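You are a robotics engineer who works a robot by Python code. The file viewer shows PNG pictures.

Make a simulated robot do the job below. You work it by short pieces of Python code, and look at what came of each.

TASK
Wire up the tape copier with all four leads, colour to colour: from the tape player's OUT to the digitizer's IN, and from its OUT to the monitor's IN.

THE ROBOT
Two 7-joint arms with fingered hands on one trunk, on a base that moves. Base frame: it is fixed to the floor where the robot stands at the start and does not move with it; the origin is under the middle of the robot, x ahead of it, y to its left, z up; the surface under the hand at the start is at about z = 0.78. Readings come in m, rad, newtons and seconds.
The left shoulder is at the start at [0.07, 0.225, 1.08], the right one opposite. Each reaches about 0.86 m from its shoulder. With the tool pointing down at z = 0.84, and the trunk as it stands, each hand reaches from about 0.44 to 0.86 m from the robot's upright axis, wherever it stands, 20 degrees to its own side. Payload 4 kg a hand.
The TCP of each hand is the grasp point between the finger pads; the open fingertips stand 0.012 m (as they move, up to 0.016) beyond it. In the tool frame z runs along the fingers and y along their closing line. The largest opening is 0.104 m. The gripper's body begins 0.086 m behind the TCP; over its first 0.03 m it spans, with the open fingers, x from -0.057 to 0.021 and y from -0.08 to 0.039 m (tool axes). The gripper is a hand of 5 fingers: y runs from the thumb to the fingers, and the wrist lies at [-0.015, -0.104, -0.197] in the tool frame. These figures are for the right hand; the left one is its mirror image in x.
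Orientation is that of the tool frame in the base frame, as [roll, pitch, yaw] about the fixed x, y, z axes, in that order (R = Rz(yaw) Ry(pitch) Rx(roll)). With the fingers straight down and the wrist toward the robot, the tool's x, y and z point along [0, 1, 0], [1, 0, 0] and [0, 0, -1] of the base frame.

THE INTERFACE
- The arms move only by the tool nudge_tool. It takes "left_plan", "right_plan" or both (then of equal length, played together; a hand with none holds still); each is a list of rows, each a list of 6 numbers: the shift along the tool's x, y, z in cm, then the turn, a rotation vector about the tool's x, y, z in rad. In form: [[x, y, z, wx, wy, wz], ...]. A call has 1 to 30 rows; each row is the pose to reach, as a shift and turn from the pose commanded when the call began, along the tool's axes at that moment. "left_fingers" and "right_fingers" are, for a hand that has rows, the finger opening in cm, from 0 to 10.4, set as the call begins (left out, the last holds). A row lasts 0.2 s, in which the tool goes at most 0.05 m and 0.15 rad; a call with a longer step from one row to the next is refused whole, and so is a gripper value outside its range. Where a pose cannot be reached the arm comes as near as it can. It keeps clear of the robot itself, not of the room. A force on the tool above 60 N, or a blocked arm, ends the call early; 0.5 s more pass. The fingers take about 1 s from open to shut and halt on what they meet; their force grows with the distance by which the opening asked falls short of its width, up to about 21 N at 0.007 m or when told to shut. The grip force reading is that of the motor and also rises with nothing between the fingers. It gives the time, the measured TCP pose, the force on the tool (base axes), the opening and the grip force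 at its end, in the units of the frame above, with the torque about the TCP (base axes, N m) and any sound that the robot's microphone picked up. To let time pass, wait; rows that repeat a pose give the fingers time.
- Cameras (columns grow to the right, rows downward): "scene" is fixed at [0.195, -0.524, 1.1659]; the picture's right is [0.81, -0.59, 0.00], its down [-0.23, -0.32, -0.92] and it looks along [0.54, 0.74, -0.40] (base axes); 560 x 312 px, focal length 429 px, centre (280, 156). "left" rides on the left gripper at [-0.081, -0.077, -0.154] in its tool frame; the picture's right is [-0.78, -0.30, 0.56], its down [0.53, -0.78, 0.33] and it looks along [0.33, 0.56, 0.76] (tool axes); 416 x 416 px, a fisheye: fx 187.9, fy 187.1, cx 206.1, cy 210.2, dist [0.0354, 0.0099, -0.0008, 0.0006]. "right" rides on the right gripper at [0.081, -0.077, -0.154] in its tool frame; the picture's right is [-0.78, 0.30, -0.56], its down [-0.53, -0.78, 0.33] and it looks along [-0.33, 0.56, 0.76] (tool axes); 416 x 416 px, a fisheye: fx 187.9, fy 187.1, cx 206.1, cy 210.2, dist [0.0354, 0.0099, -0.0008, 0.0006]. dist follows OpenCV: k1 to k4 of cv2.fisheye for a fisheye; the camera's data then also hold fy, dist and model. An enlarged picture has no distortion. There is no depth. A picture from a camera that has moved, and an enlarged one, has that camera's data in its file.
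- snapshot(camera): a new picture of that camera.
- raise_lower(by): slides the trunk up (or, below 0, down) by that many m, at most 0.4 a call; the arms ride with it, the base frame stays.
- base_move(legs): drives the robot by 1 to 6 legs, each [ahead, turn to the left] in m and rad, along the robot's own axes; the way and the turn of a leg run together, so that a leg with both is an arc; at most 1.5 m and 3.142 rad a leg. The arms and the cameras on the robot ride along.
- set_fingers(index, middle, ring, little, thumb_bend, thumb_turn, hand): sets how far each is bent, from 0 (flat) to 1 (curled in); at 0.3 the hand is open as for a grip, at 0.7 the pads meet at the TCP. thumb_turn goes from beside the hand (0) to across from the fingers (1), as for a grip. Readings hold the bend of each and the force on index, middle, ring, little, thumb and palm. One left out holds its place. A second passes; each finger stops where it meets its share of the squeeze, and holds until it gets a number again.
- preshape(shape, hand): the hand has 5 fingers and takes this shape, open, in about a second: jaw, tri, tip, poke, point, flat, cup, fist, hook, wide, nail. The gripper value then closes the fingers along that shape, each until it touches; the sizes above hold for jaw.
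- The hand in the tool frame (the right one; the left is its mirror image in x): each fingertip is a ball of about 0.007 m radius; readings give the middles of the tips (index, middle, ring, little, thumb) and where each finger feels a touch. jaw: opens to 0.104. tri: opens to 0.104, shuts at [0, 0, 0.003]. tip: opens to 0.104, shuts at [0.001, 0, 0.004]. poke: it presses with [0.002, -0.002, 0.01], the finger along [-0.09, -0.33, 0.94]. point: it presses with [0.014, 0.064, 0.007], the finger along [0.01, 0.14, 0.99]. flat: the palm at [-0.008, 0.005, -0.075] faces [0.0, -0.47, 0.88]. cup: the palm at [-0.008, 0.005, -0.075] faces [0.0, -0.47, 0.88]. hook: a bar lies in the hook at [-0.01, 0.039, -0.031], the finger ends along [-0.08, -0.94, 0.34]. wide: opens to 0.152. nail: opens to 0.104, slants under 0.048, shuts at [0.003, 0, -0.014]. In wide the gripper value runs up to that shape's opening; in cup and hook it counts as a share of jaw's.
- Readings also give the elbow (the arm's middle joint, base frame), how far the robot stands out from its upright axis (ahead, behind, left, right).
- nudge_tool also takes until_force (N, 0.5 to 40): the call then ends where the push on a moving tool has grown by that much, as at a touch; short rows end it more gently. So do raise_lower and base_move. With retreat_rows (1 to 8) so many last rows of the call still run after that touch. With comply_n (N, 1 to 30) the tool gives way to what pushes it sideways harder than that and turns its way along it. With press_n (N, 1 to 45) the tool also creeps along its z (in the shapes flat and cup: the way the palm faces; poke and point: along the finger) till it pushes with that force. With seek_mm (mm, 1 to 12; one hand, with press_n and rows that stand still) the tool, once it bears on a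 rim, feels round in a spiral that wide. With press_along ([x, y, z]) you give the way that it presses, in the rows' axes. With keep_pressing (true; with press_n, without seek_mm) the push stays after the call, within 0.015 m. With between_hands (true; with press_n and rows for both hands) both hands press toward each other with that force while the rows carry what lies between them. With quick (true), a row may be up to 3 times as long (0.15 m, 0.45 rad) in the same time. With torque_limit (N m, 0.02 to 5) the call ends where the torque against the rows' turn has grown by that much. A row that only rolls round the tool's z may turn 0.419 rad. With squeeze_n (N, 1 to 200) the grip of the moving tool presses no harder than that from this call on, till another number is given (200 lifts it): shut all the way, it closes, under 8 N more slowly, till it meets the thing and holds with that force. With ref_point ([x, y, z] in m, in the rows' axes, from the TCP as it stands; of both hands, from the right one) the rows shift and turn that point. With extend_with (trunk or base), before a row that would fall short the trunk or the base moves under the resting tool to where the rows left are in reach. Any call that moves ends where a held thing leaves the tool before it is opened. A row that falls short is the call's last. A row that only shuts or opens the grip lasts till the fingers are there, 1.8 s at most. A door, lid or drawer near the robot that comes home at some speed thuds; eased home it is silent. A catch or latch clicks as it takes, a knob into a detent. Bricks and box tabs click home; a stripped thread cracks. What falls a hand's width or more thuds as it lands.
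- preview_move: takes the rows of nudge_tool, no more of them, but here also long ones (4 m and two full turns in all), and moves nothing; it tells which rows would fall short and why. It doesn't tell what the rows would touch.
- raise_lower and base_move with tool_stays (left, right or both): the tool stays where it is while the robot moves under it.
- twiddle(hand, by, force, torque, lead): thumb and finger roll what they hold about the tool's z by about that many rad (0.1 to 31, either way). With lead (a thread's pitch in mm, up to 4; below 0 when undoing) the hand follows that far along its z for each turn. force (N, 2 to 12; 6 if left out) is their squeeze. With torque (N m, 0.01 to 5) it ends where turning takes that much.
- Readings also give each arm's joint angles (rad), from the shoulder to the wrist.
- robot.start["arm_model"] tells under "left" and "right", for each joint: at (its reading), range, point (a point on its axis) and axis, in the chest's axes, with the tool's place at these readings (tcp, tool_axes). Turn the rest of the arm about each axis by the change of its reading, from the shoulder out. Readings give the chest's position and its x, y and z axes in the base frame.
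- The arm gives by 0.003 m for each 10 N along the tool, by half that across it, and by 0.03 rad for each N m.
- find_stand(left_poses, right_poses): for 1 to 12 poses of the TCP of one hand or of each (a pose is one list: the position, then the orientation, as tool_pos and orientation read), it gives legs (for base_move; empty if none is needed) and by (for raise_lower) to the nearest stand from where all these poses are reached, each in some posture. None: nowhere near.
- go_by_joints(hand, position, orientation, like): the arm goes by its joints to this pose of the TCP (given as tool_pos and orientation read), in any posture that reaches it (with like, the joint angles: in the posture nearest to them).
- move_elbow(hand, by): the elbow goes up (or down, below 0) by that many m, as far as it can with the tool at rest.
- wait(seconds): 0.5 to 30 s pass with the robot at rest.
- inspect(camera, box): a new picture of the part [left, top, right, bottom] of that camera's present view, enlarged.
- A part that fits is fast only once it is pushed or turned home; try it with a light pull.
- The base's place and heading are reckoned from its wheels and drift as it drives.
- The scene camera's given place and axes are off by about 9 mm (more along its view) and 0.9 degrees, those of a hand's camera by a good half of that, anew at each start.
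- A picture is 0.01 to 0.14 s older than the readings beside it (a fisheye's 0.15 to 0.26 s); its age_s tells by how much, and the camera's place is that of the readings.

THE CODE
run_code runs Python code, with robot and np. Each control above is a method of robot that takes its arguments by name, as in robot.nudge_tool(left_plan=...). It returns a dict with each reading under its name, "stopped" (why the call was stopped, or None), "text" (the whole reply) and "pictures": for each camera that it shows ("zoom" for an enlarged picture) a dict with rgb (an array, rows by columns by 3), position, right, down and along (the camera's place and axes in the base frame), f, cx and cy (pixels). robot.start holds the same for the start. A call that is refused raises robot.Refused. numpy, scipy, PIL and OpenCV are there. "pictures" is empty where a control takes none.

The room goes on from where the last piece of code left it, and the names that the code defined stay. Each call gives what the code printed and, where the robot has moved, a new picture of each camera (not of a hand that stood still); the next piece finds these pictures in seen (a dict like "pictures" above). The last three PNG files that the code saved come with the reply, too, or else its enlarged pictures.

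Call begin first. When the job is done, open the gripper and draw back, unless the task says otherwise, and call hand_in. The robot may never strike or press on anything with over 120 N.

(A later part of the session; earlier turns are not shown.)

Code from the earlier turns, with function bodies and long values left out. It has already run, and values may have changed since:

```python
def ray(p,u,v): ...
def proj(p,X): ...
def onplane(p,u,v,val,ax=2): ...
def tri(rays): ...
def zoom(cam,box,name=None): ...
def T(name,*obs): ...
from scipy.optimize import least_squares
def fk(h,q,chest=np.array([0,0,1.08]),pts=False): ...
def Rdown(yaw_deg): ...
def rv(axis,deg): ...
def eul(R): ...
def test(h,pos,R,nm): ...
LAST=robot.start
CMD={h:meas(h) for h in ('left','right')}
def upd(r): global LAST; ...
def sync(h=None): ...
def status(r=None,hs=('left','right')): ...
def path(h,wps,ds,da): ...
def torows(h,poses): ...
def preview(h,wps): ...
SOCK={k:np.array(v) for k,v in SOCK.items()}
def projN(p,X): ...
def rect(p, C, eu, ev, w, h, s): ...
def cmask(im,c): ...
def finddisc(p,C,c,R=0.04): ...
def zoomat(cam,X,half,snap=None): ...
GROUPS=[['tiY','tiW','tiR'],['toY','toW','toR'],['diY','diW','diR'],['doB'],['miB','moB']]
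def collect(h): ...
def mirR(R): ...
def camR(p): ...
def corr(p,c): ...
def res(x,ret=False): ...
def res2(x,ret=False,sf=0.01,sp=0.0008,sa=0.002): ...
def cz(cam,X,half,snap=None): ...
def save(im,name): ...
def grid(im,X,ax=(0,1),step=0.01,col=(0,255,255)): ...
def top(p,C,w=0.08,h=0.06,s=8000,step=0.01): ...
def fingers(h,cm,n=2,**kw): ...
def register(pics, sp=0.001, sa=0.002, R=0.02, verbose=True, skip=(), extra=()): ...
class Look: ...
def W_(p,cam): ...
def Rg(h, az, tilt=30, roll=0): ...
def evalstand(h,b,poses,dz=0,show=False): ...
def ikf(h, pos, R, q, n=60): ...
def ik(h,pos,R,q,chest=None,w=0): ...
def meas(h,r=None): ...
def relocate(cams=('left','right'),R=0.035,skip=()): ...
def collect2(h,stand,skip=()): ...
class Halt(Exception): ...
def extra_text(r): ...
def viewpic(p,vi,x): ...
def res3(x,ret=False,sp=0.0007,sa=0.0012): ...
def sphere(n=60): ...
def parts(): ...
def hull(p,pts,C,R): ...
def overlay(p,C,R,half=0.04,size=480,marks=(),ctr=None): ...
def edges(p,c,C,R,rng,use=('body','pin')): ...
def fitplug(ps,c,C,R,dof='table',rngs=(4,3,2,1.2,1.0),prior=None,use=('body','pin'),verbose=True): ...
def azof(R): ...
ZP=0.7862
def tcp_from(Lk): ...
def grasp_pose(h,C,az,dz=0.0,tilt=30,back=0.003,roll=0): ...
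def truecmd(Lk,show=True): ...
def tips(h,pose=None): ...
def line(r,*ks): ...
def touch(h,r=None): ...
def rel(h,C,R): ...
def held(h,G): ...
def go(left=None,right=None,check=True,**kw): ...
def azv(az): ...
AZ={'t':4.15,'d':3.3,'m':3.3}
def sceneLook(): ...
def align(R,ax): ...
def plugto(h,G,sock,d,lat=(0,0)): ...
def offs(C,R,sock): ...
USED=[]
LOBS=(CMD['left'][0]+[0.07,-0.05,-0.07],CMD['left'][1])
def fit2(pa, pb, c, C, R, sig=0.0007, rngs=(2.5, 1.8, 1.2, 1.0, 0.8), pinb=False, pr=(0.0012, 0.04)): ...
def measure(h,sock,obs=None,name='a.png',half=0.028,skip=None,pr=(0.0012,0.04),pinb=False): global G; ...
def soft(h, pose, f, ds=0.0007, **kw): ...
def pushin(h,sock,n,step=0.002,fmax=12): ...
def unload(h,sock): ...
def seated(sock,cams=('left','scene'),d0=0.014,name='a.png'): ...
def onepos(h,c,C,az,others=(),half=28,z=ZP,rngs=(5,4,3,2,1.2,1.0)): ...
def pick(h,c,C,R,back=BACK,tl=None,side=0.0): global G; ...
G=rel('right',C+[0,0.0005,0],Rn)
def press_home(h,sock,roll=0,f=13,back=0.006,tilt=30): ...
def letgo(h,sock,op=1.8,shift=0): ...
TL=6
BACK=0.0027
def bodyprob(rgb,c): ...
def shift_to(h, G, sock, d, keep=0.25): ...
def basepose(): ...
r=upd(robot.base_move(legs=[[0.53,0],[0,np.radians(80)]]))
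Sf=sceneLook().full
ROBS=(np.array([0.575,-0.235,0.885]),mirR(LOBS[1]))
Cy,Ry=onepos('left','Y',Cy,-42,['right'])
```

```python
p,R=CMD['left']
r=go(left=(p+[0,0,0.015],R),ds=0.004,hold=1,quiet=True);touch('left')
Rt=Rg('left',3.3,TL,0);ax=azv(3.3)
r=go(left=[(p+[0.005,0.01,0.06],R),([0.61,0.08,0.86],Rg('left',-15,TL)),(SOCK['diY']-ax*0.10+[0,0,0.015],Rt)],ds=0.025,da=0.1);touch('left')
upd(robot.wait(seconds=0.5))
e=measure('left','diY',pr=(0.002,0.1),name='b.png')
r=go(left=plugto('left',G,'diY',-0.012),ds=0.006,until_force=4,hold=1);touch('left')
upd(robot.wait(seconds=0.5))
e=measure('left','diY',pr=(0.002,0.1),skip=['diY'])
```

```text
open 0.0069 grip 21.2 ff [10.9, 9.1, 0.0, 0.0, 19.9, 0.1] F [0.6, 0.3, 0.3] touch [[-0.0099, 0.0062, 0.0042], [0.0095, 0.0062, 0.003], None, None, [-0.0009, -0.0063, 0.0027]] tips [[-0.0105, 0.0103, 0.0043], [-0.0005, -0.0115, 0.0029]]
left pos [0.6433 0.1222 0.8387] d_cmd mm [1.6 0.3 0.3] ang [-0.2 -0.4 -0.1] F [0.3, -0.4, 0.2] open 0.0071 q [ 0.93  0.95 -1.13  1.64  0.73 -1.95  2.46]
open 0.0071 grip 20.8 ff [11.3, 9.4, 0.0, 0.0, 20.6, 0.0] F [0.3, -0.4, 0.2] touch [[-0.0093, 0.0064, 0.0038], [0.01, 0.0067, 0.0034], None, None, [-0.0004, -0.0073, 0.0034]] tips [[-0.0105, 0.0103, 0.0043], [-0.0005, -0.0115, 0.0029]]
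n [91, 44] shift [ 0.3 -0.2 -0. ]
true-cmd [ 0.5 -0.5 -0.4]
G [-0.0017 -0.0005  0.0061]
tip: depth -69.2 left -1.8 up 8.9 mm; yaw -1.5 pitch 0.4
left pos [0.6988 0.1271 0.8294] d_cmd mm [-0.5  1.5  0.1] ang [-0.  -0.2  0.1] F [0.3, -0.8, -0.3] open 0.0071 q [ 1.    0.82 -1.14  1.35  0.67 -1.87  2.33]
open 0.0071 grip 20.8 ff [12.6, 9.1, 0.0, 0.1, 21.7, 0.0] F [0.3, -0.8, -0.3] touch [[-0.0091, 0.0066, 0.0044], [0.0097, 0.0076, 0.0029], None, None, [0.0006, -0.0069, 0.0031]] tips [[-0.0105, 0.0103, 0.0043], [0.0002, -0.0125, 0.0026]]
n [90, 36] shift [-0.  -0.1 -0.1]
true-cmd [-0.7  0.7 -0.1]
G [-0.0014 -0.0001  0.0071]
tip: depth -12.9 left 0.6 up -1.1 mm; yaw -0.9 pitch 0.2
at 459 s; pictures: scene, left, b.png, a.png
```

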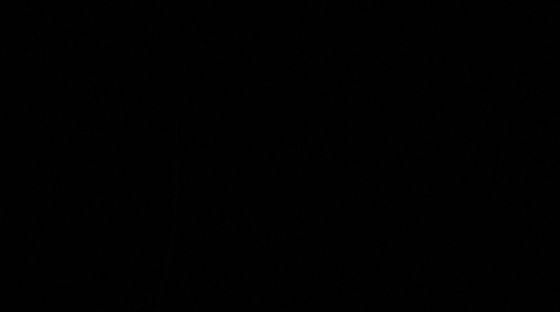

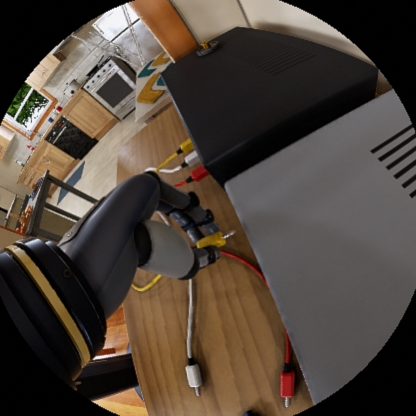

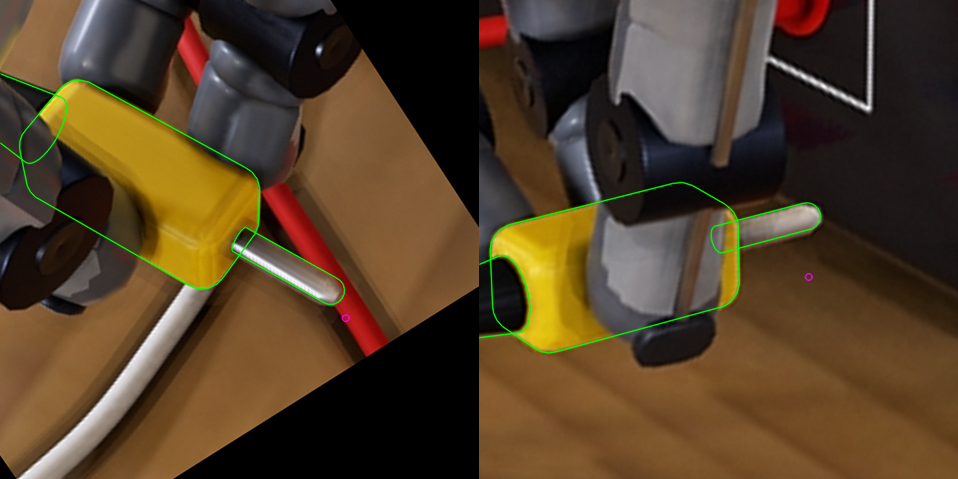

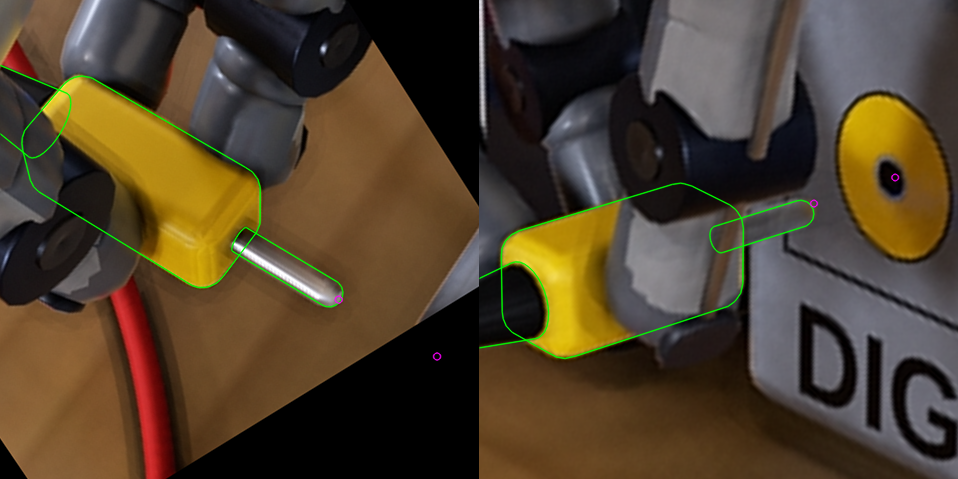

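```python
def rollabout(h,G,deg):
    C,R=held(h,G);p,Rt=CMD[h];Q=rv(R[:,0],deg);return C+Q@(p-C),Q@Rt
r=go(left=rollabout('left',G,9),ds=0.003,da=0.05,hold=1)
upd(robot.wait(seconds=0.5));e=measure('left','diY',pr=(0.0015,0.06),name='b.png')
print(Look('right',skip=tuple(USED)).c)
for d in (-0.007,-0.003):
    r=go(left=plugto('left',G,'diY',d),ds=0.0015,da=0.03,hold=2,quiet=True,check=False);touch('left')
    upd(robot.wait(seconds=0.5))
    e=measure('left','diY',pr=(0.0015,0.06),skip=['diY'])
status(hs=['left'])
```

```text
left pos [0.6992 0.1281 0.8294] d_cmd mm [0.6 2.9 0.3] ang [ 0.1  0.1 -0.2] F [-0.4, -0.5, 0.1] open 0.007 q [ 1.03  0.75 -1.22  1.3   0.57 -1.95  2.34]
n [91, 37] shift [ 0.2 -0.3 -0.4]
true-cmd [ 1.   1.5 -0.7]
G [-0.0015  0.      0.0075]
tip: depth -11.6 left 2.9 up -2.2 mm; yaw 0.4 pitch -0.1
reg ['diR', 'diW', 'doB', 'tiR', 'tiW', 'tiY'] before 1.94 after 0.08 mm [-0.1 -1.4 -0.7] [-0.05  0.06  0.1 ]
[-0.0003  0.0015 -0.      0.0005 -0.0016 -0.0015]
open 0.007 grip 21.1 ff [12.7, 8.5, 0.1, 0.1, 21.3, 0.0] F [0.07, 0.15, 0.1] touch [[-0.0106, 0.0061, 0.0036], [0.0089, 0.0072, 0.003], None, None, [-0.0007, -0.0076, 0.0035]] tips [[-0.0105, 0.0103, 0.0043], [-0.001, -0.0119, 0.0033]]
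n [94, 39] shift [ 0.9 -1.  -0.7]
true-cmd [-0.3  0.3  0.9]
G [-0.0017 -0.0004  0.0071]
tip: depth -7.1 left 0.4 up 1.0 mm; yaw 0.9 pitch -0.4
open 0.007 grip 20.9 ff [12.7, 8.5, 0.0, 0.0, 21.2, 0.0] F [0.3, -0.04, -0.17] touch [[-0.0101, 0.0054, 0.0046], [0.009, 0.0059, 0.0033], None, None, [-0.0006, -0.0068, 0.0033]] tips [[-0.0105, 0.0103, 0.0043], [-0.001, -0.0119, 0.0033]]
n [74, 38] shift [ 0.5 -0.5 -0.4]
true-cmd [ 0.7 -0.6 -0. ]
G [-0.0019 -0.0005  0.0066]
tip: depth -2.3 left -1.0 up 0.5 mm; yaw -0.0 pitch 0.0
left pos [0.7089 0.1253 0.8308] d_cmd mm [0.1 0.9 0.6] ang [ 0.1  0.2 -0. ] F [0.1, 0.2, -0.7] open 0.007 q [ 1.04  0.74 -1.22  1.27  0.56 -1.93  2.31]
at 464 s; pictures: scene, left, b.png, a.png
```

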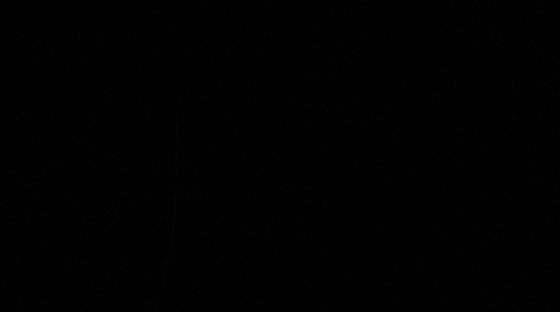

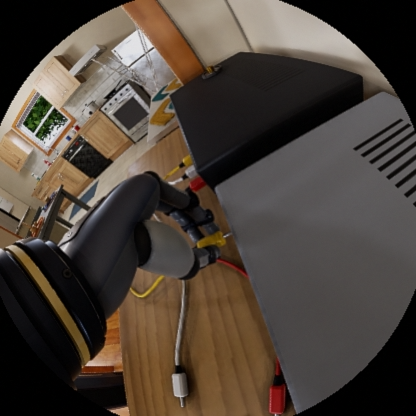

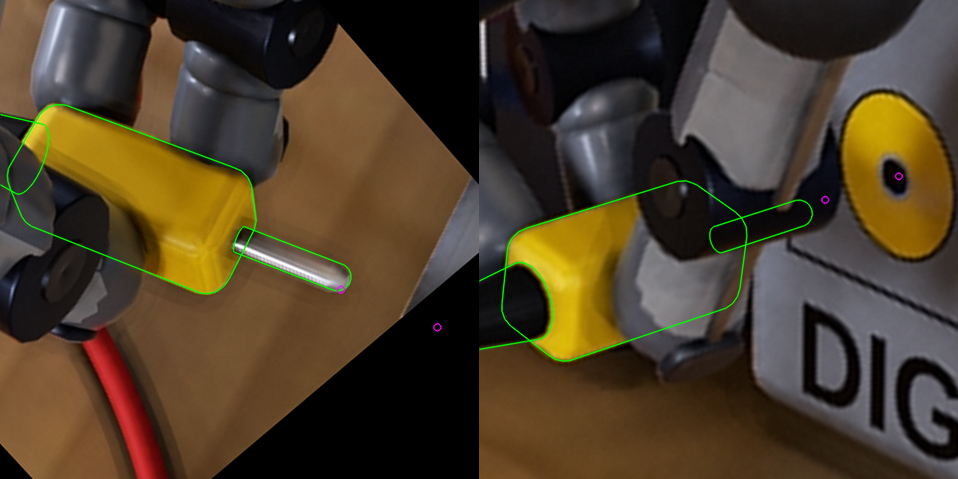

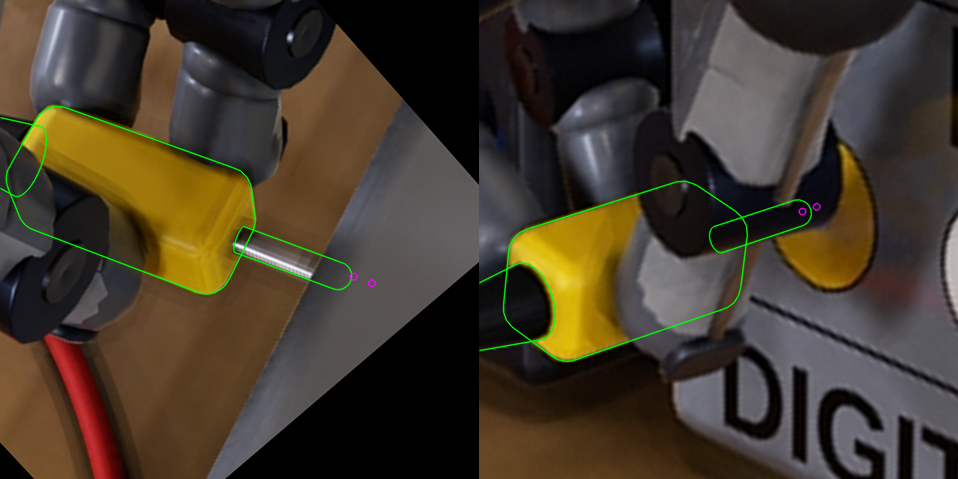

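```python
def enter(h,sock,keep=0.2,bias=(0,0)):
    ax=azv(AZ[sock[0]]);b=azv(AZ[sock[0]]+90)*bias[0]+[0,0,bias[1]]
    pz=shift_to(h,G,sock,-0.0015,keep);pz=(pz[0]+b,pz[1]);pe=(pz[0]+ax*0.0065,pz[1])
    go(**{h:pz},ds=0.001,hold=1,quiet=True,check=False)
    soft(h,pe,4.5);upd(robot.wait(seconds=0.5));touch(h)
    return measure(h,sock,pr=(0.0015,0.04),skip=[sock])
e=enter('left','diY',keep=0.1)
```

```text
left pos [0.7149 0.1251 0.8299] d_cmd mm [-1.1 -0.6  0.1] ang [ 0.1  0.2 -0. ] F [-1.6, -1.2, 0.1] open 0.0066 q [ 1.06  0.72 -1.24  1.23  0.57 -1.9   2.31]
open 0.0066 grip 20.9 ff [11.3, 8.8, 0.0, 0.0, 20.1, 0.0] F [-1.6, -1.2, 0.1] touch [[-0.007, 0.0074, 0.0041], [0.0075, 0.006, 0.0029], None, None, [0.0, -0.0059, 0.0035]] tips [[-0.0059, 0.0115, 0.0041], [-0.0014, -0.0114, 0.003]]
open 0.0071 grip 21.4 ff [11.0, 8.9, 0.0, 0.1, 20.3, 0.1] F [-0.32, -0.39, -0.04] touch [[-0.0072, 0.0065, 0.0043], [0.0079, 0.0066, 0.0034], None, None, [-0.0005, -0.006, 0.0027]] tips [[-0.0063, 0.0114, 0.0046], [-0.0014, -0.0114, 0.003]]
n [50, 37] shift [ 0.2 -0.2 -0.1]
true-cmd [-0.4 -0.8 -0.4]
G [-0.0014 -0.0001  0.0064]
tip: depth 4.0 left 0.8 up -0.2 mm; yaw 2.4 pitch 0.1
at 468 s; pictures: scene, left, a.png
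```

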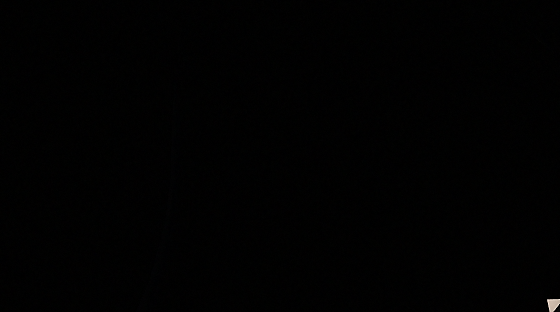

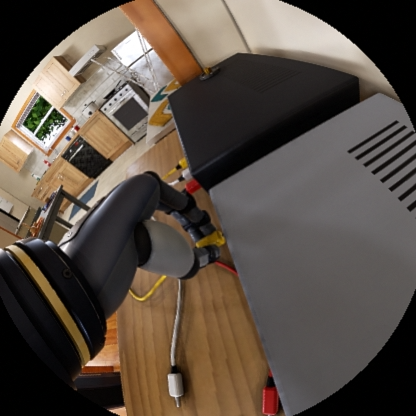

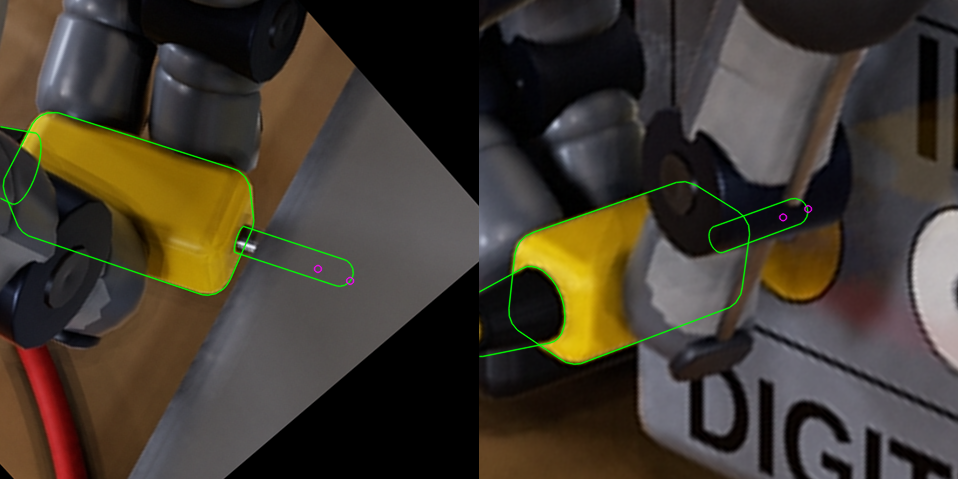

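```python
pushin('left','diY',6,fmax=12)
pushin('left','diY',7,step=0.0012,fmax=12.5)
letgo('left','diY',op=1.9)
USED.append('diY')
Look('right',skip=tuple(USED))
e=seated('diY',cams=('right','left'))
```

```text
adv 1.6 F [-2.5  0.5  0.2] ff [11.6, 9.0, 0.1, 0.1, 19.5, 0.0] touch [[-0.0083, 0.0083, 0.0034], [0.0072, 0.0065, 0.0029], [0.0006, -0.0055, 0.003]]
adv 1.2 F [-3.   1.3  0.2] ff [11.5, 9.6, 0.0, 0.1, 20.0, 0.0] touch [[-0.0067, 0.0069, 0.0046], [0.0084, 0.0074, 0.0029], [-0.0003, -0.0057, 0.0031]]
adv 3.2 F [-2.8  0.7 -0.1] ff [11.3, 10.0, 0.0, 0.0, 20.2, 0.0] touch [[-0.007, 0.0078, 0.0043], [0.0076, 0.0073, 0.0029], [0.0007, -0.0058, 0.0025]]
adv 4.8 F [-4.3  1.6  0.1] ff [11.7, 10.4, 0.0, 0.0, 20.0, 0.1] touch [[-0.0097, 0.0062, 0.0035], [0.008, 0.0066, 0.0033], [0.0001, -0.006, 0.0031]]
adv 8.1 F [-7.6  0.8  0.6] ff [11.6, 10.2, 0.1, 0.0, 21.0, 0.1] touch [[-0.011, 0.006, 0.0032], [0.0105, 0.0071, 0.0025], [0.0004, -0.0062, 0.0023]]
adv 8.7 F [-9.  -0.3  1. ] ff [10.9, 10.0, 0.1, 0.1, 20.7, 0.0] touch [[-0.0083, 0.0057, 0.0043], [0.0105, 0.0063, 0.0033], [0.0003, -0.0052, 0.003]]
adv 1.5 F [-8.7 -0.3 -0.1] ff [10.8, 9.7, 0.0, 0.1, 20.6, 0.0] touch [[-0.0082, 0.0063, 0.004], [0.0102, 0.0072, 0.0028], [-0.0004, -0.0053, 0.0029]]
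adv 2.2 F [-8.5 -0.4  1.1] ff [11.3, 9.7, 0.1, 0.0, 20.5, 0.0] touch [[-0.008, 0.0071, 0.0036], [0.0098, 0.0072, 0.0025], [0.0006, -0.0058, 0.003]]
adv 2.5 F [-8.8 -0.1 -0. ] ff [11.9, 9.7, 0.0, 0.0, 20.5, 0.0] touch [[-0.0082, 0.0071, 0.0044], [0.0097, 0.0071, 0.0028], [0.002, -0.0059, 0.0026]]
adv 2.9 F [-9.4 -0.2  0.7] ff [13.0, 9.8, 0.1, 0.0, 20.5, 0.1] touch [[-0.0084, 0.0066, 0.0034], [0.0093, 0.0071, 0.0032], [0.001, -0.0054, 0.0032]]
adv 4.4 F [-9.7 -0.8  0.1] ff [14.4, 9.6, 0.0, 0.1, 20.8, 0.0] touch [[-0.0087, 0.0071, 0.0046], [0.0105, 0.0067, 0.0022], [0.0, -0.0061, 0.0035]]
adv 5.8 F [-11.5  -0.1  -1.1] ff [14.7, 9.7, 0.0, 0.0, 20.4, 0.1] touch [[-0.0073, 0.0073, 0.003], [0.0098, 0.0072, 0.0025], [0.0009, -0.0062, 0.0026]]
adv 6.0 F [-13.4  -0.   -0.5] ff [15.5, 9.9, 0.0, 0.0, 20.5, 0.0] touch [[-0.0085, 0.0069, 0.0041], [0.0107, 0.0071, 0.0029], [0.0006, -0.006, 0.0035]]
[-12.71, 0.76, -0.24] [-7.41, 0.68, -0.04] [-4.34, 0.74, -0.13] [-2.99, 0.13, 0.66] [-3.8, 0.19, 0.64] [-0.74, 1.53, 1.89] 
open 0.0171 grip 0.0 ff [1.9, 0.0, 0.0, 0.1, 0.0, 0.1] F [-0.76, 0.26, 0.59] touch [[-0.0184, 0.027, -0.0087], None, None, None, None] tips [[-0.0108, 0.0167, 0.004], [0.0001, -0.017, 0.0028]]
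left pos [0.6784 0.1263 0.9088] d_cmd mm [0.8 1.9 0.3] ang [ 0.  -0.  -0.1] F [-0.5, 0.6, -0.3] open 0.0182 q [ 1.34  0.88 -1.53  1.53  0.86 -2.01  2.46]
reg ['diR', 'diW', 'doB', 'tiR', 'tiW', 'tiY'] before 1.31 after 0.16 mm [-1.2 -1.8  0.2] [0.01 0.06 0.05]
tip: depth 15.8 left 1.3 up -0.7 mm; yaw -0.0 pitch 0.3
roll 8.8
at 498 s; pictures: scene, left, a.png
```

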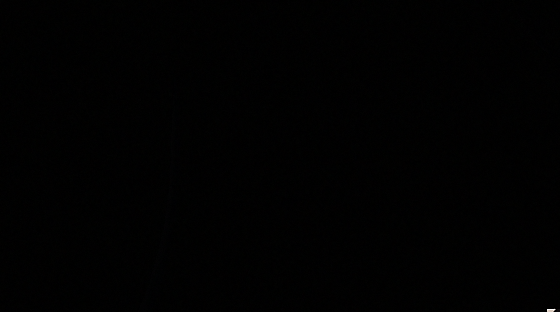

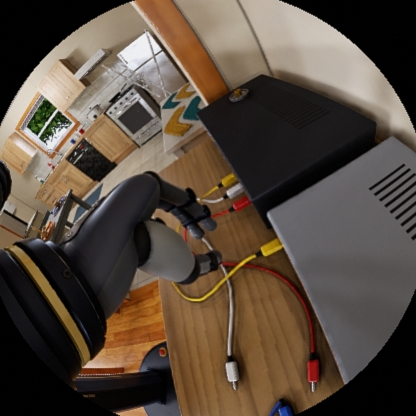

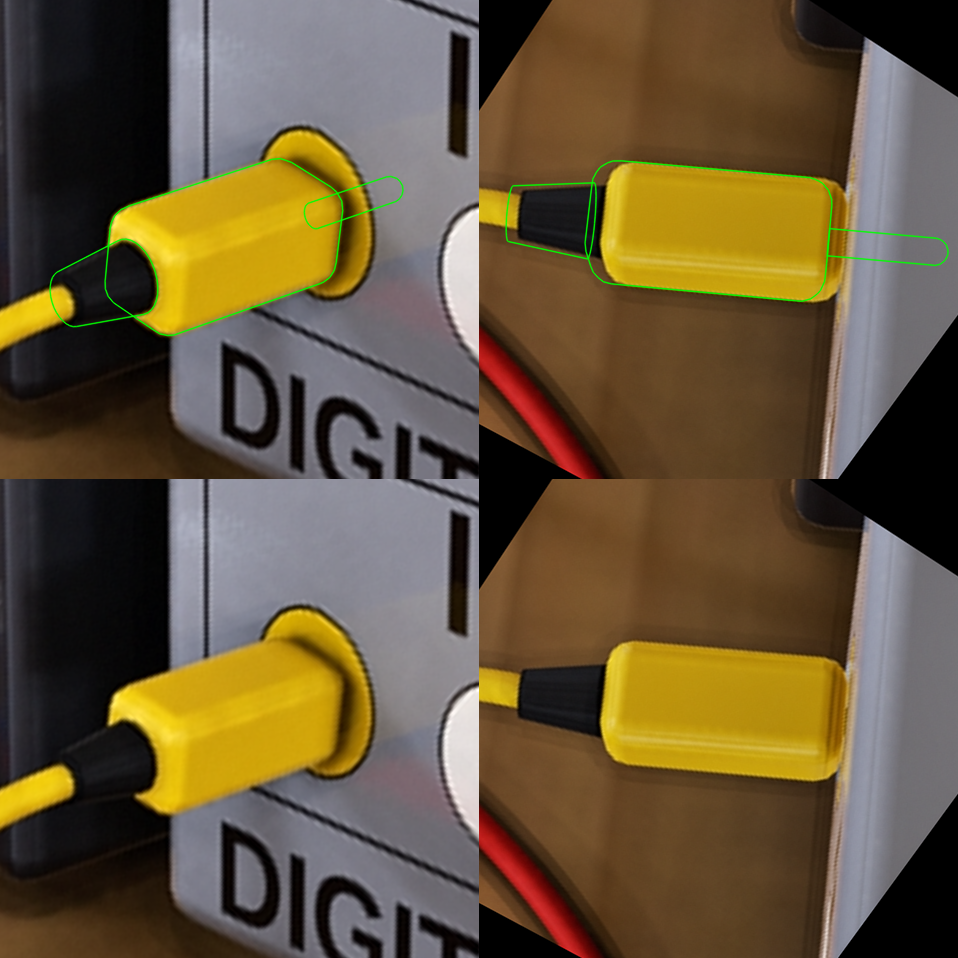

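```python
SOCK0={k:v.copy() for k,v in SOCK.items()}
def devices(cams=('left','right'),dev='d',extra_looks=(),apply=True):
    ob=[];nl=0
    for cam in cams:
        Lk=sceneLook() if cam=='scene' else Look(cam,reg=False);pc=Lk.full
        for g in GROUPS:
            g=[k for k in g if k not in USED]
            if not g: continue
            C=np.mean([SOCK[k] for k in g],0);d=C-pc['position'];dist=np.linalg.norm(d)
            if d@pc['along']/dist<0.35 or d[0]/dist<0.2: continue
            p=Lk.z(C,np.clip(pc['f']*0.07/dist,25 if cam!='scene' else 47,70))
            for k in g:
                f=finddisc(p,SOCK[k],k[-1],0.022)
                if f is not None and f[2]/f[1]<1.1: ob.append((nl,p,k,f[0]))
        nl+=1
    c0=np.mean([v for k,v in SOCK.items() if k[0]==dev],0)
    def pt(k,x): return SOCK[k] if k[0]!=dev else c0+rv([0,0,1],x[2])@(SOCK[k]-c0)+np.r_[x[:2],0]
    def rs(x):
        o=[(projN(corr(p,x[3+6*i:9+6*i]),pt(k,x))-uv)/p['f']*np.linalg.norm(SOCK[k]-p['position'])*1000/0.12 for i,p,k,uv in ob]
        return np.r_[np.ravel(o),x[:2]/0.004,x[2]/2,(x[3:].reshape(-1,6)/([0.0012]*3+[0.002]*3)).ravel()]
    s=least_squares(rs,np.zeros(3+6*nl),x_scale=[.001,.001,.3]+[.001]*(6*nl));sd=np.sqrt(np.diag(np.linalg.inv(s.jac.T@s.jac)))
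    print([(o[0],o[2]) for o in ob]);print('shift mm',s.x[:2]*1000,'turn deg',s.x[2],'sd',sd[:2]*1000,sd[2],'rms',np.sqrt((s.fun[:2*len(ob)]**2).mean())*0.12)
    if apply:
        new={k:pt(k,s.x) for k in SOCK};SOCK.update(new);AZ[dev]+=s.x[2]
Cw=np.array([0.618,-0.016,ZP])
fingers('left',2.2,4)
go(left=[([0.62,0.07,0.92],Rg('left',-30,TL)),grasp_pose('left',Cw,-90,0.09,TL,BACK)])
upd(robot.wait(seconds=0.6))
devices(apply=False)
Cw,Rw=onepos('left','W',Cw,-92,['right'])
```

```text
left pos [ 0.621  -0.0115  0.8824] d_cmd mm [1.8 1.2 2.2] ang [-0.1 -0.   0.1] F [0.3, 0.5, 0.5] open 0.0208 q [ 1.36  1.2  -1.66  2.08  0.74 -1.07  1.41]
[(0, 'doB'), (0, 'miB'), (0, 'moB'), (1, 'tiY'), (1, 'tiW'), (1, 'doB')]
shift mm [0.1089 1.1625] turn deg 0.0709161596619084 sd [2.51   0.3376] 1.5612693264553918 rms 0.016286281805943936
reg ['doB', 'miB', 'moB'] before 1.28 after 0.14 mm [ 0.8 -1.  -1.6] [-0.12  0.03 -0.03]
true-cmd [ 2.1 -0.3  0.8] [-0.26 -0.06  0.21]
plug W [ 0.6186 -0.0149  0.7862] az -92.7 el 0.0 roll 0.0 n 117 med 0.11 bias 0.10 inl 0.96
reg ['doB', 'tiR', 'tiW', 'tiY'] before 1.29 after 0.09 mm [-0.8 -2.1  0.2] [-0.01  0.02  0.1 ]
at 503 s; pictures: scene, left, a.png
```

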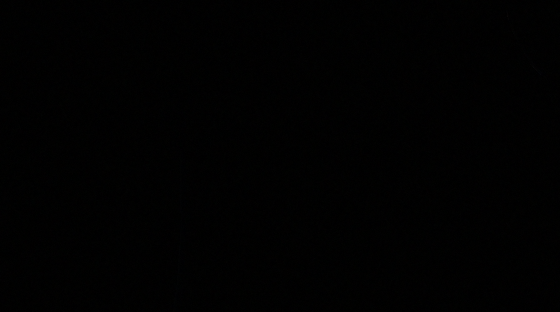

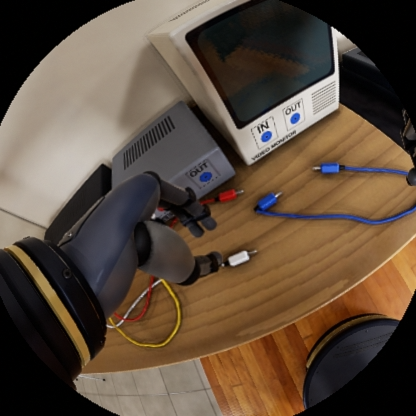

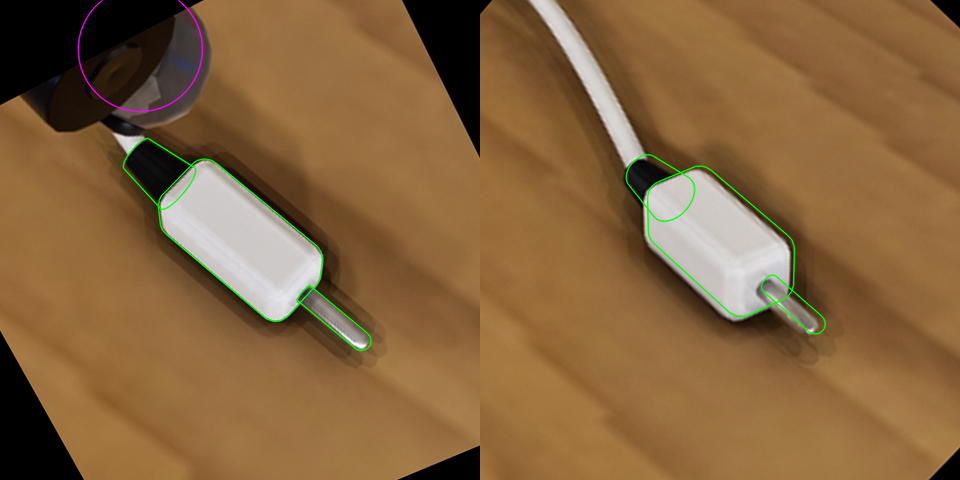

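```python
go(left=([0.56,0.04,0.92],Rg('left',-35,20)))
upd(robot.wait(seconds=0.7))
devices()
print({k:(SOCK[k]-SOCK0[k]).round(4) for k in SOCK if k[0]=='d'},AZ)
e=seated('diY',cams=('right','left'))
```

```text
left pos [0.5585 0.0406 0.9221] d_cmd mm [-1.5  0.6  2.1] ang [-0.1  0.2 -0.3] F [-0.3, 0.1, 0.3] open 0.0208 q [ 1.29  1.25 -1.56  2.39  0.65 -1.71  2.45]
[(0, 'tiY'), (0, 'tiW'), (0, 'tiR'), (0, 'diW'), (0, 'diR'), (0, 'doB'), (0, 'miB'), (0, 'moB'), (1, 'diW'), (1, 'diR'), (1, 'doB')]
shift mm [0.9961 1.0709] turn deg -0.4073322675376258 sd [0.0951 0.1427] 0.07460156953045265 rms 0.032929694128891004
{'diY': array([0.0014, 0.0011, 0.    ]), 'diW': array([0.0012, 0.0011, 0.    ]), 'diR': array([0.001 , 0.0011, 0.    ]), 'doB': array([0.0003, 0.001 , 0.    ])} {'t': 4.15, 'd': np.float64(2.892667732462374), 'm': 3.3}
tip: depth 13.9 left 0.0 up 0.0 mm; yaw 0.3 pitch 0.5
roll 8.4
at 506 s; pictures: scene, left, a.png
```

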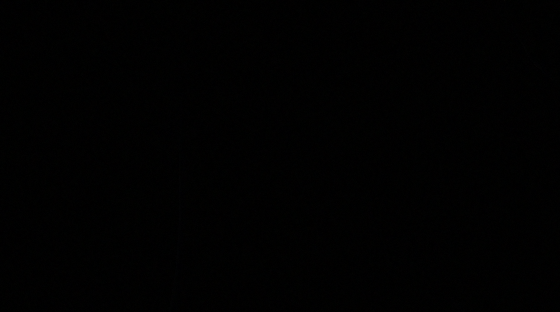

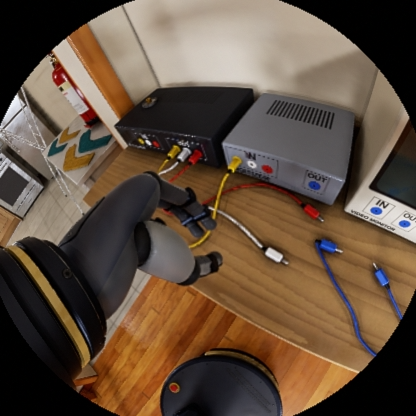

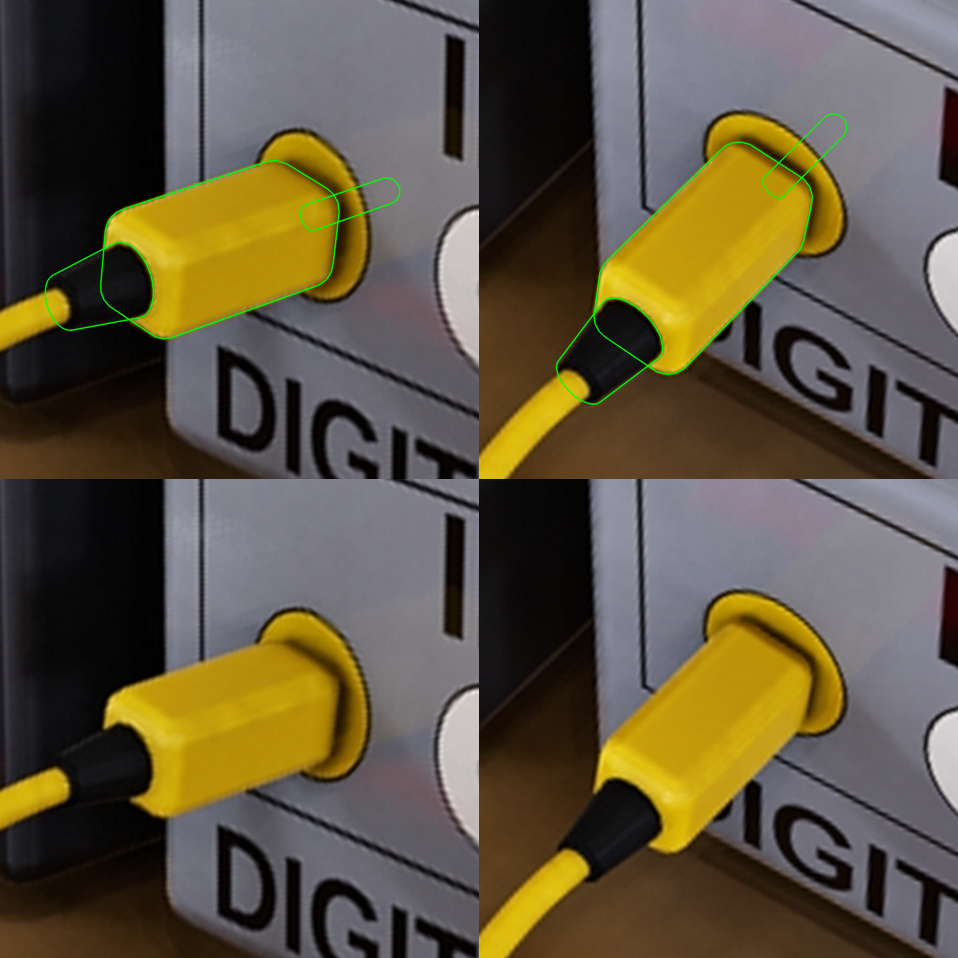

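```python
go(left=[([0.60,0.01,0.88],Rg('left',-80,TL)),grasp_pose('left',Cw,azof(Rw),0.035,TL,0.0035)],ds=0.02,quiet=True)
pick('left','W',Cw,Rw,back=0.0035,tl=TL)
```

```text
reg ['doB', 'miB', 'moB'] before 1.21 after 0.02 mm [-1.1 -0.6  0.1] [-0.08  0.03 -0.01]
true-cmd [-1.6  0.2  0.5] [ 0.05  0.05 -0.12]
plug W [ 0.6183 -0.014   0.7862] az -92.5 el 0.0 roll 0.0 n 103 med 0.11 bias 0.04 inl 0.85
open 0.0208 grip 0.0 ff [0.0, 0.0, 0.0, 0.1, 0.1, 0.0] F [0.03, -0.1, 0.22] touch None tips [[-0.0089, 0.0174, 0.0039], [-0.0001, -0.0187, 0.0028]]
0.0038 [0.15, 0.05, 0.05] None
0.0028 [0.12, 0.01, -0.18] None
0.0018 [0.31, 0.09, 1.11] [None, [0.0136, 0.0158, 0.0118], None, None, None]
open 0.0109 grip 5.4 ff [3.4, 2.8, 0.0, 0.0, 5.6, 0.1] F [0.14, -0.05, 0.85] touch [[-0.0091, 0.0046, 0.0036], [0.0096, 0.0071, 0.0044], None, None, [0.0003, -0.0064, 0.003]] tips [[-0.0086, 0.0102, 0.0039], [-0.0003, -0.0129, 0.0033]]
open 0.008 grip 20.2 ff [9.8, 8.5, 0.0, 0.1, 18.3, 0.0] F [0.18, 0.05, 0.45] touch [[-0.0083, 0.0056, 0.0045], [0.0097, 0.0069, 0.0026], None, None, [-0.0007, -0.0069, 0.0034]] tips [[-0.0081, 0.0099, 0.0039], [-0.0006, -0.0111, 0.003]]
true-cmd [-0.2 -0.2  0.3] [ 0.1   0.07 -0.16]
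plug W [ 0.6186 -0.0139  0.7862] az -93.7 el 0.0 roll 0.0 n 96 med 0.20 bias 0.04 inl 0.79
G [-0.0032 -0.0006  0.0065]
at 519 s; pictures: scene, left, a.png
```

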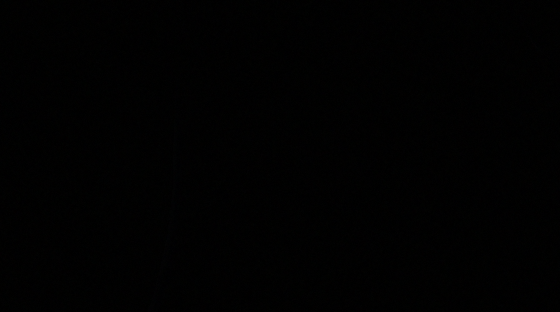

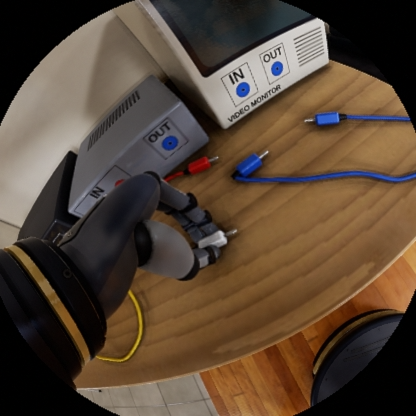

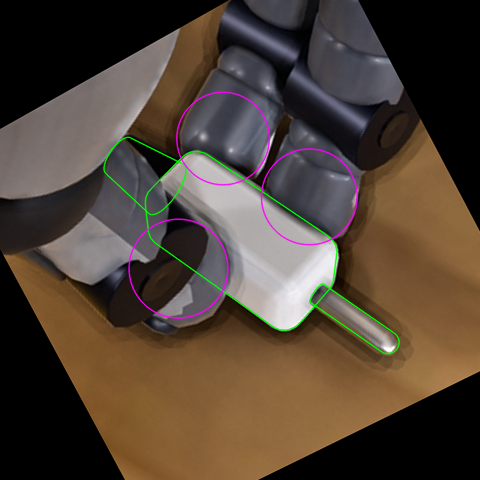

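```python
p,R=CMD['left']
r=go(left=(p+[0,0,0.015],R),ds=0.004,hold=1,quiet=True);touch('left')
ax=azv(AZ['d'])
r=go(left=[(p+[0.0,0.01,0.055],R),([0.625,0.05,0.85],Rg('left',-35,TL)),(SOCK['diW']-ax*0.09+[0,-0.005,0.014],Rg('left',AZ['d'],TL,3))],ds=0.025,da=0.1);touch('left')
upd(robot.wait(seconds=0.5))
e=measure('left','diW',pr=(0.002,0.1),name='b.png')
CM=CMD['left'];CMD['left']=rollabout('left',G,7);tgt=plugto('left',G,'diW',-0.012);CMD['left']=CM
r=go(left=tgt,ds=0.006,until_force=4,hold=1);touch('left')
upd(robot.wait(seconds=0.5))
e=measure('left','diW',pr=(0.002,0.1),skip=['diW'])
```

```text
open 0.008 grip 21.0 ff [9.9, 8.5, 0.0, 0.0, 18.3, 0.1] F [0.0, -0.1, -0.1] touch [[-0.008, 0.0057, 0.0037], [0.0083, 0.0071, 0.003], None, None, [0.0003, -0.0071, 0.0032]] tips [[-0.0081, 0.0099, 0.0039], [-0.0006, -0.0111, 0.003]]
left pos [0.6542 0.0894 0.8383] d_cmd mm [-0.5  2.1  0.9] ang [-0.2  0.   0.1] F [0.2, 0.2, 0.1] open 0.0059 q [ 1.16  0.86 -1.45  1.56  0.85 -1.92  2.57]
open 0.0059 grip 21.3 ff [10.8, 9.3, 0.1, 0.0, 20.2, 0.0] F [0.2, 0.2, 0.1] touch [[-0.0087, 0.0066, 0.0039], [0.0086, 0.0067, 0.0034], None, None, [0.0, -0.0064, 0.0035]] tips [[-0.0093, 0.0093, 0.0039], [-0.0006, -0.0111, 0.003]]
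n [90, 48] shift [ 0.1 -0.4 -0.5]
true-cmd [-0.7  0.1 -0.1]
G [-0.0031  0.      0.008 ]
tip: depth -59.0 left -5.8 up 5.7 mm; yaw -2.9 pitch -0.9
left pos [0.7018 0.0956 0.8311] d_cmd mm [1.2 2.5 0.2] ang [0.2 0.2 0.3] F [-0.3, 0.0, -0.4] open 0.0055 q [ 1.19  0.69 -1.49  1.26  0.76 -1.92  2.5 ]
open 0.0055 grip 21.0 ff [10.6, 9.5, 0.0, 0.1, 20.3, 0.0] F [-0.3, 0.0, -0.4] touch [[-0.0094, 0.0061, 0.0036], [0.0087, 0.0066, 0.0021], None, None, [0.0002, -0.0068, 0.0034]] tips [[-0.0093, 0.0093, 0.0039], [-0.0006, -0.0111, 0.003]]
n [94, 37] shift [-0.  0.  0.]
true-cmd [ 1.2  1.4 -0. ]
G [-0.0032 -0.0001  0.008 ]
tip: depth -10.7 left 1.3 up -0.3 mm; yaw 0.2 pitch -0.6
at 530 s; pictures: scene, left, b.png, a.png
```

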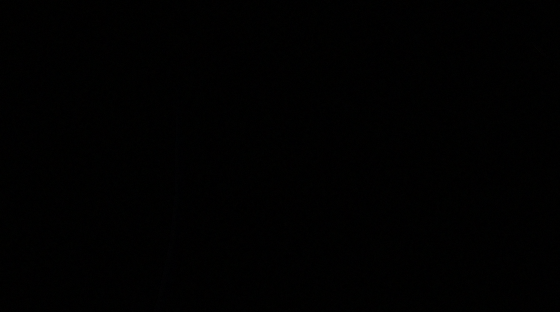

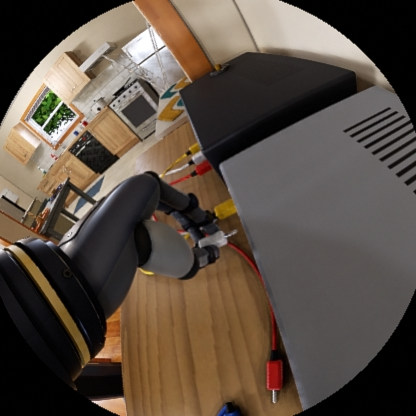

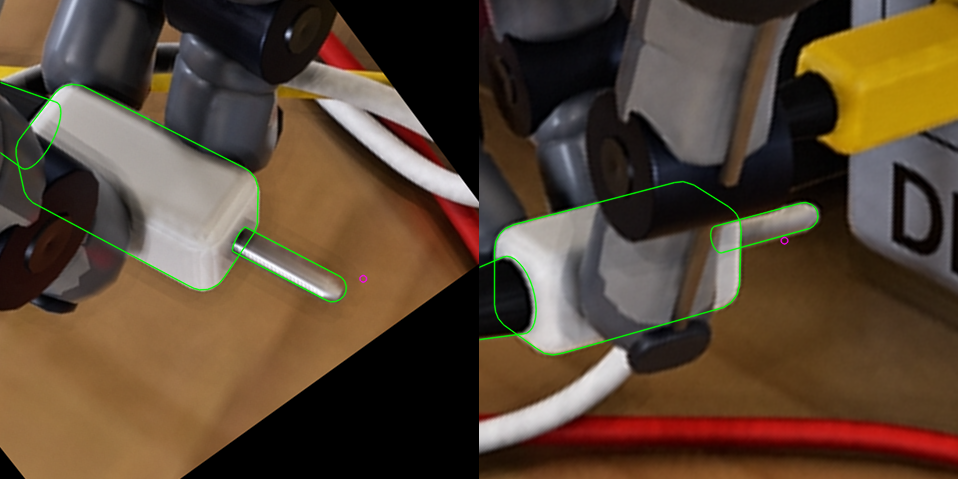

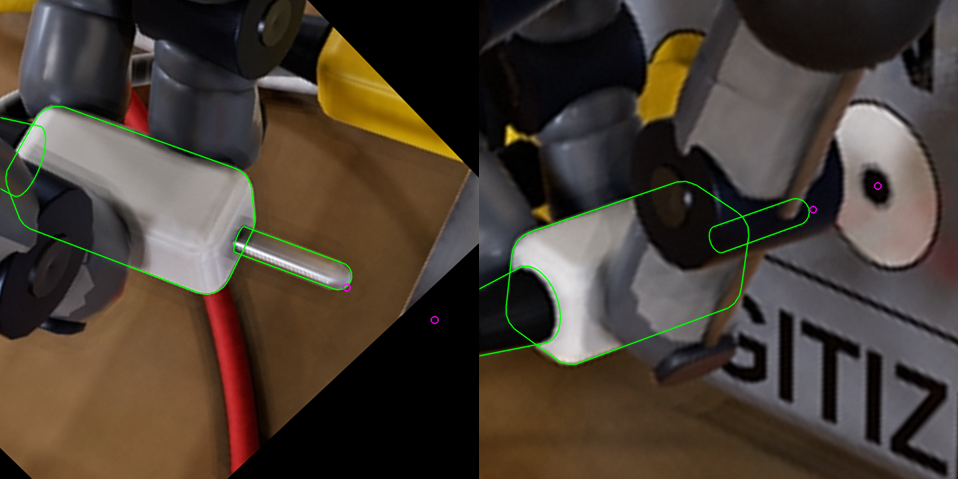

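```python
def closein(h,sock,ds=(-0.006,-0.003)):
    for d in ds:
        go(**{h:shift_to(h,G,sock,d,0.3)},ds=0.0015,hold=2,quiet=True,check=False);touch(h)
        upd(robot.wait(seconds=0.5))
        e=measure(h,sock,pr=(0.0015,0.06),skip=[sock],name='b.png')
    return e
e=closein('left','diW')
if np.hypot(e[1],e[2])<0.0016: e=enter('left','diW')
```

```text
open 0.0055 grip 20.9 ff [10.7, 9.3, 0.0, 0.0, 20.3, 0.0] F [0.14, 0.44, -0.34] touch [[-0.0089, 0.0061, 0.0045], [0.009, 0.0067, 0.0027], None, None, [0.0004, -0.0066, 0.0033]] tips [[-0.0093, 0.0093, 0.0039], [-0.0006, -0.0111, 0.003]]
n [90, 37] shift [-0.1  0.2  0.2]
true-cmd [-0.1 -1.1 -0.2]
G [-0.0033 -0.0001  0.0077]
tip: depth -6.1 left -0.8 up -0.1 mm; yaw 0.2 pitch -0.8
open 0.0055 grip 20.8 ff [10.8, 9.4, 0.1, 0.1, 20.3, 0.0] F [0.01, -0.09, -0.06] touch [[-0.0088, 0.0064, 0.0046], [0.0084, 0.0075, 0.0032], None, None, [0.0001, -0.0062, 0.0032]] tips [[-0.0093, 0.0093, 0.0039], [-0.0006, -0.0111, 0.003]]
n [72, 35] shift [ 0.1 -0.1  0. ]
true-cmd [-0.2  0.9 -0.3]
G [-0.0034 -0.0003  0.0075]
tip: depth -3.1 left 0.8 up -0.3 mm; yaw 1.1 pitch -1.2
STOPPED: stopped in row 9 (left hand): the force on the tool changed by as much as was asked; the commanded pose now lies on the row's line, as far along as the tool got
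left pos [0.714  0.0941 0.8335] d_cmd mm [-3.4  0.1  2.6] ang [-0.1  0.1  0. ] F [-1.7, -0.8, 0.7] open 0.0055 q [ 1.2   0.66 -1.48  1.19  0.74 -1.9   2.46]
[]
open 0.0055 grip 20.9 ff [10.8, 10.1, 0.0, 0.0, 21.1, 0.1] F [-1.7, -0.8, 0.7] touch [[-0.0087, 0.006, 0.0044], [0.0087, 0.007, 0.003], None, None, [-0.0006, -0.007, 0.0029]] tips [[-0.0093, 0.0093, 0.0039], [0.0011, -0.0113, 0.0028]]
open 0.0055 grip 20.3 ff [10.8, 10.1, 0.1, 0.0, 21.1, 0.0] F [-2.26, -0.16, 0.31] touch [[-0.0084, 0.0071, 0.0042], [0.009, 0.0072, 0.0034], None, None, [0.0, -0.0069, 0.0025]] tips [[-0.0093, 0.0093, 0.0039], [0.0011, -0.0113, 0.0028]]
n [62, 39] shift [-0.1 -0.  -0.1]
true-cmd [-0.  -0.8 -0.7]
G [-0.0027 -0.0004  0.008 ]
tip: depth 0.9 left -0.5 up 0.9 mm; yaw 0.8 pitch -1.9
at 537 s; pictures: scene, left, b.png, a.png
```

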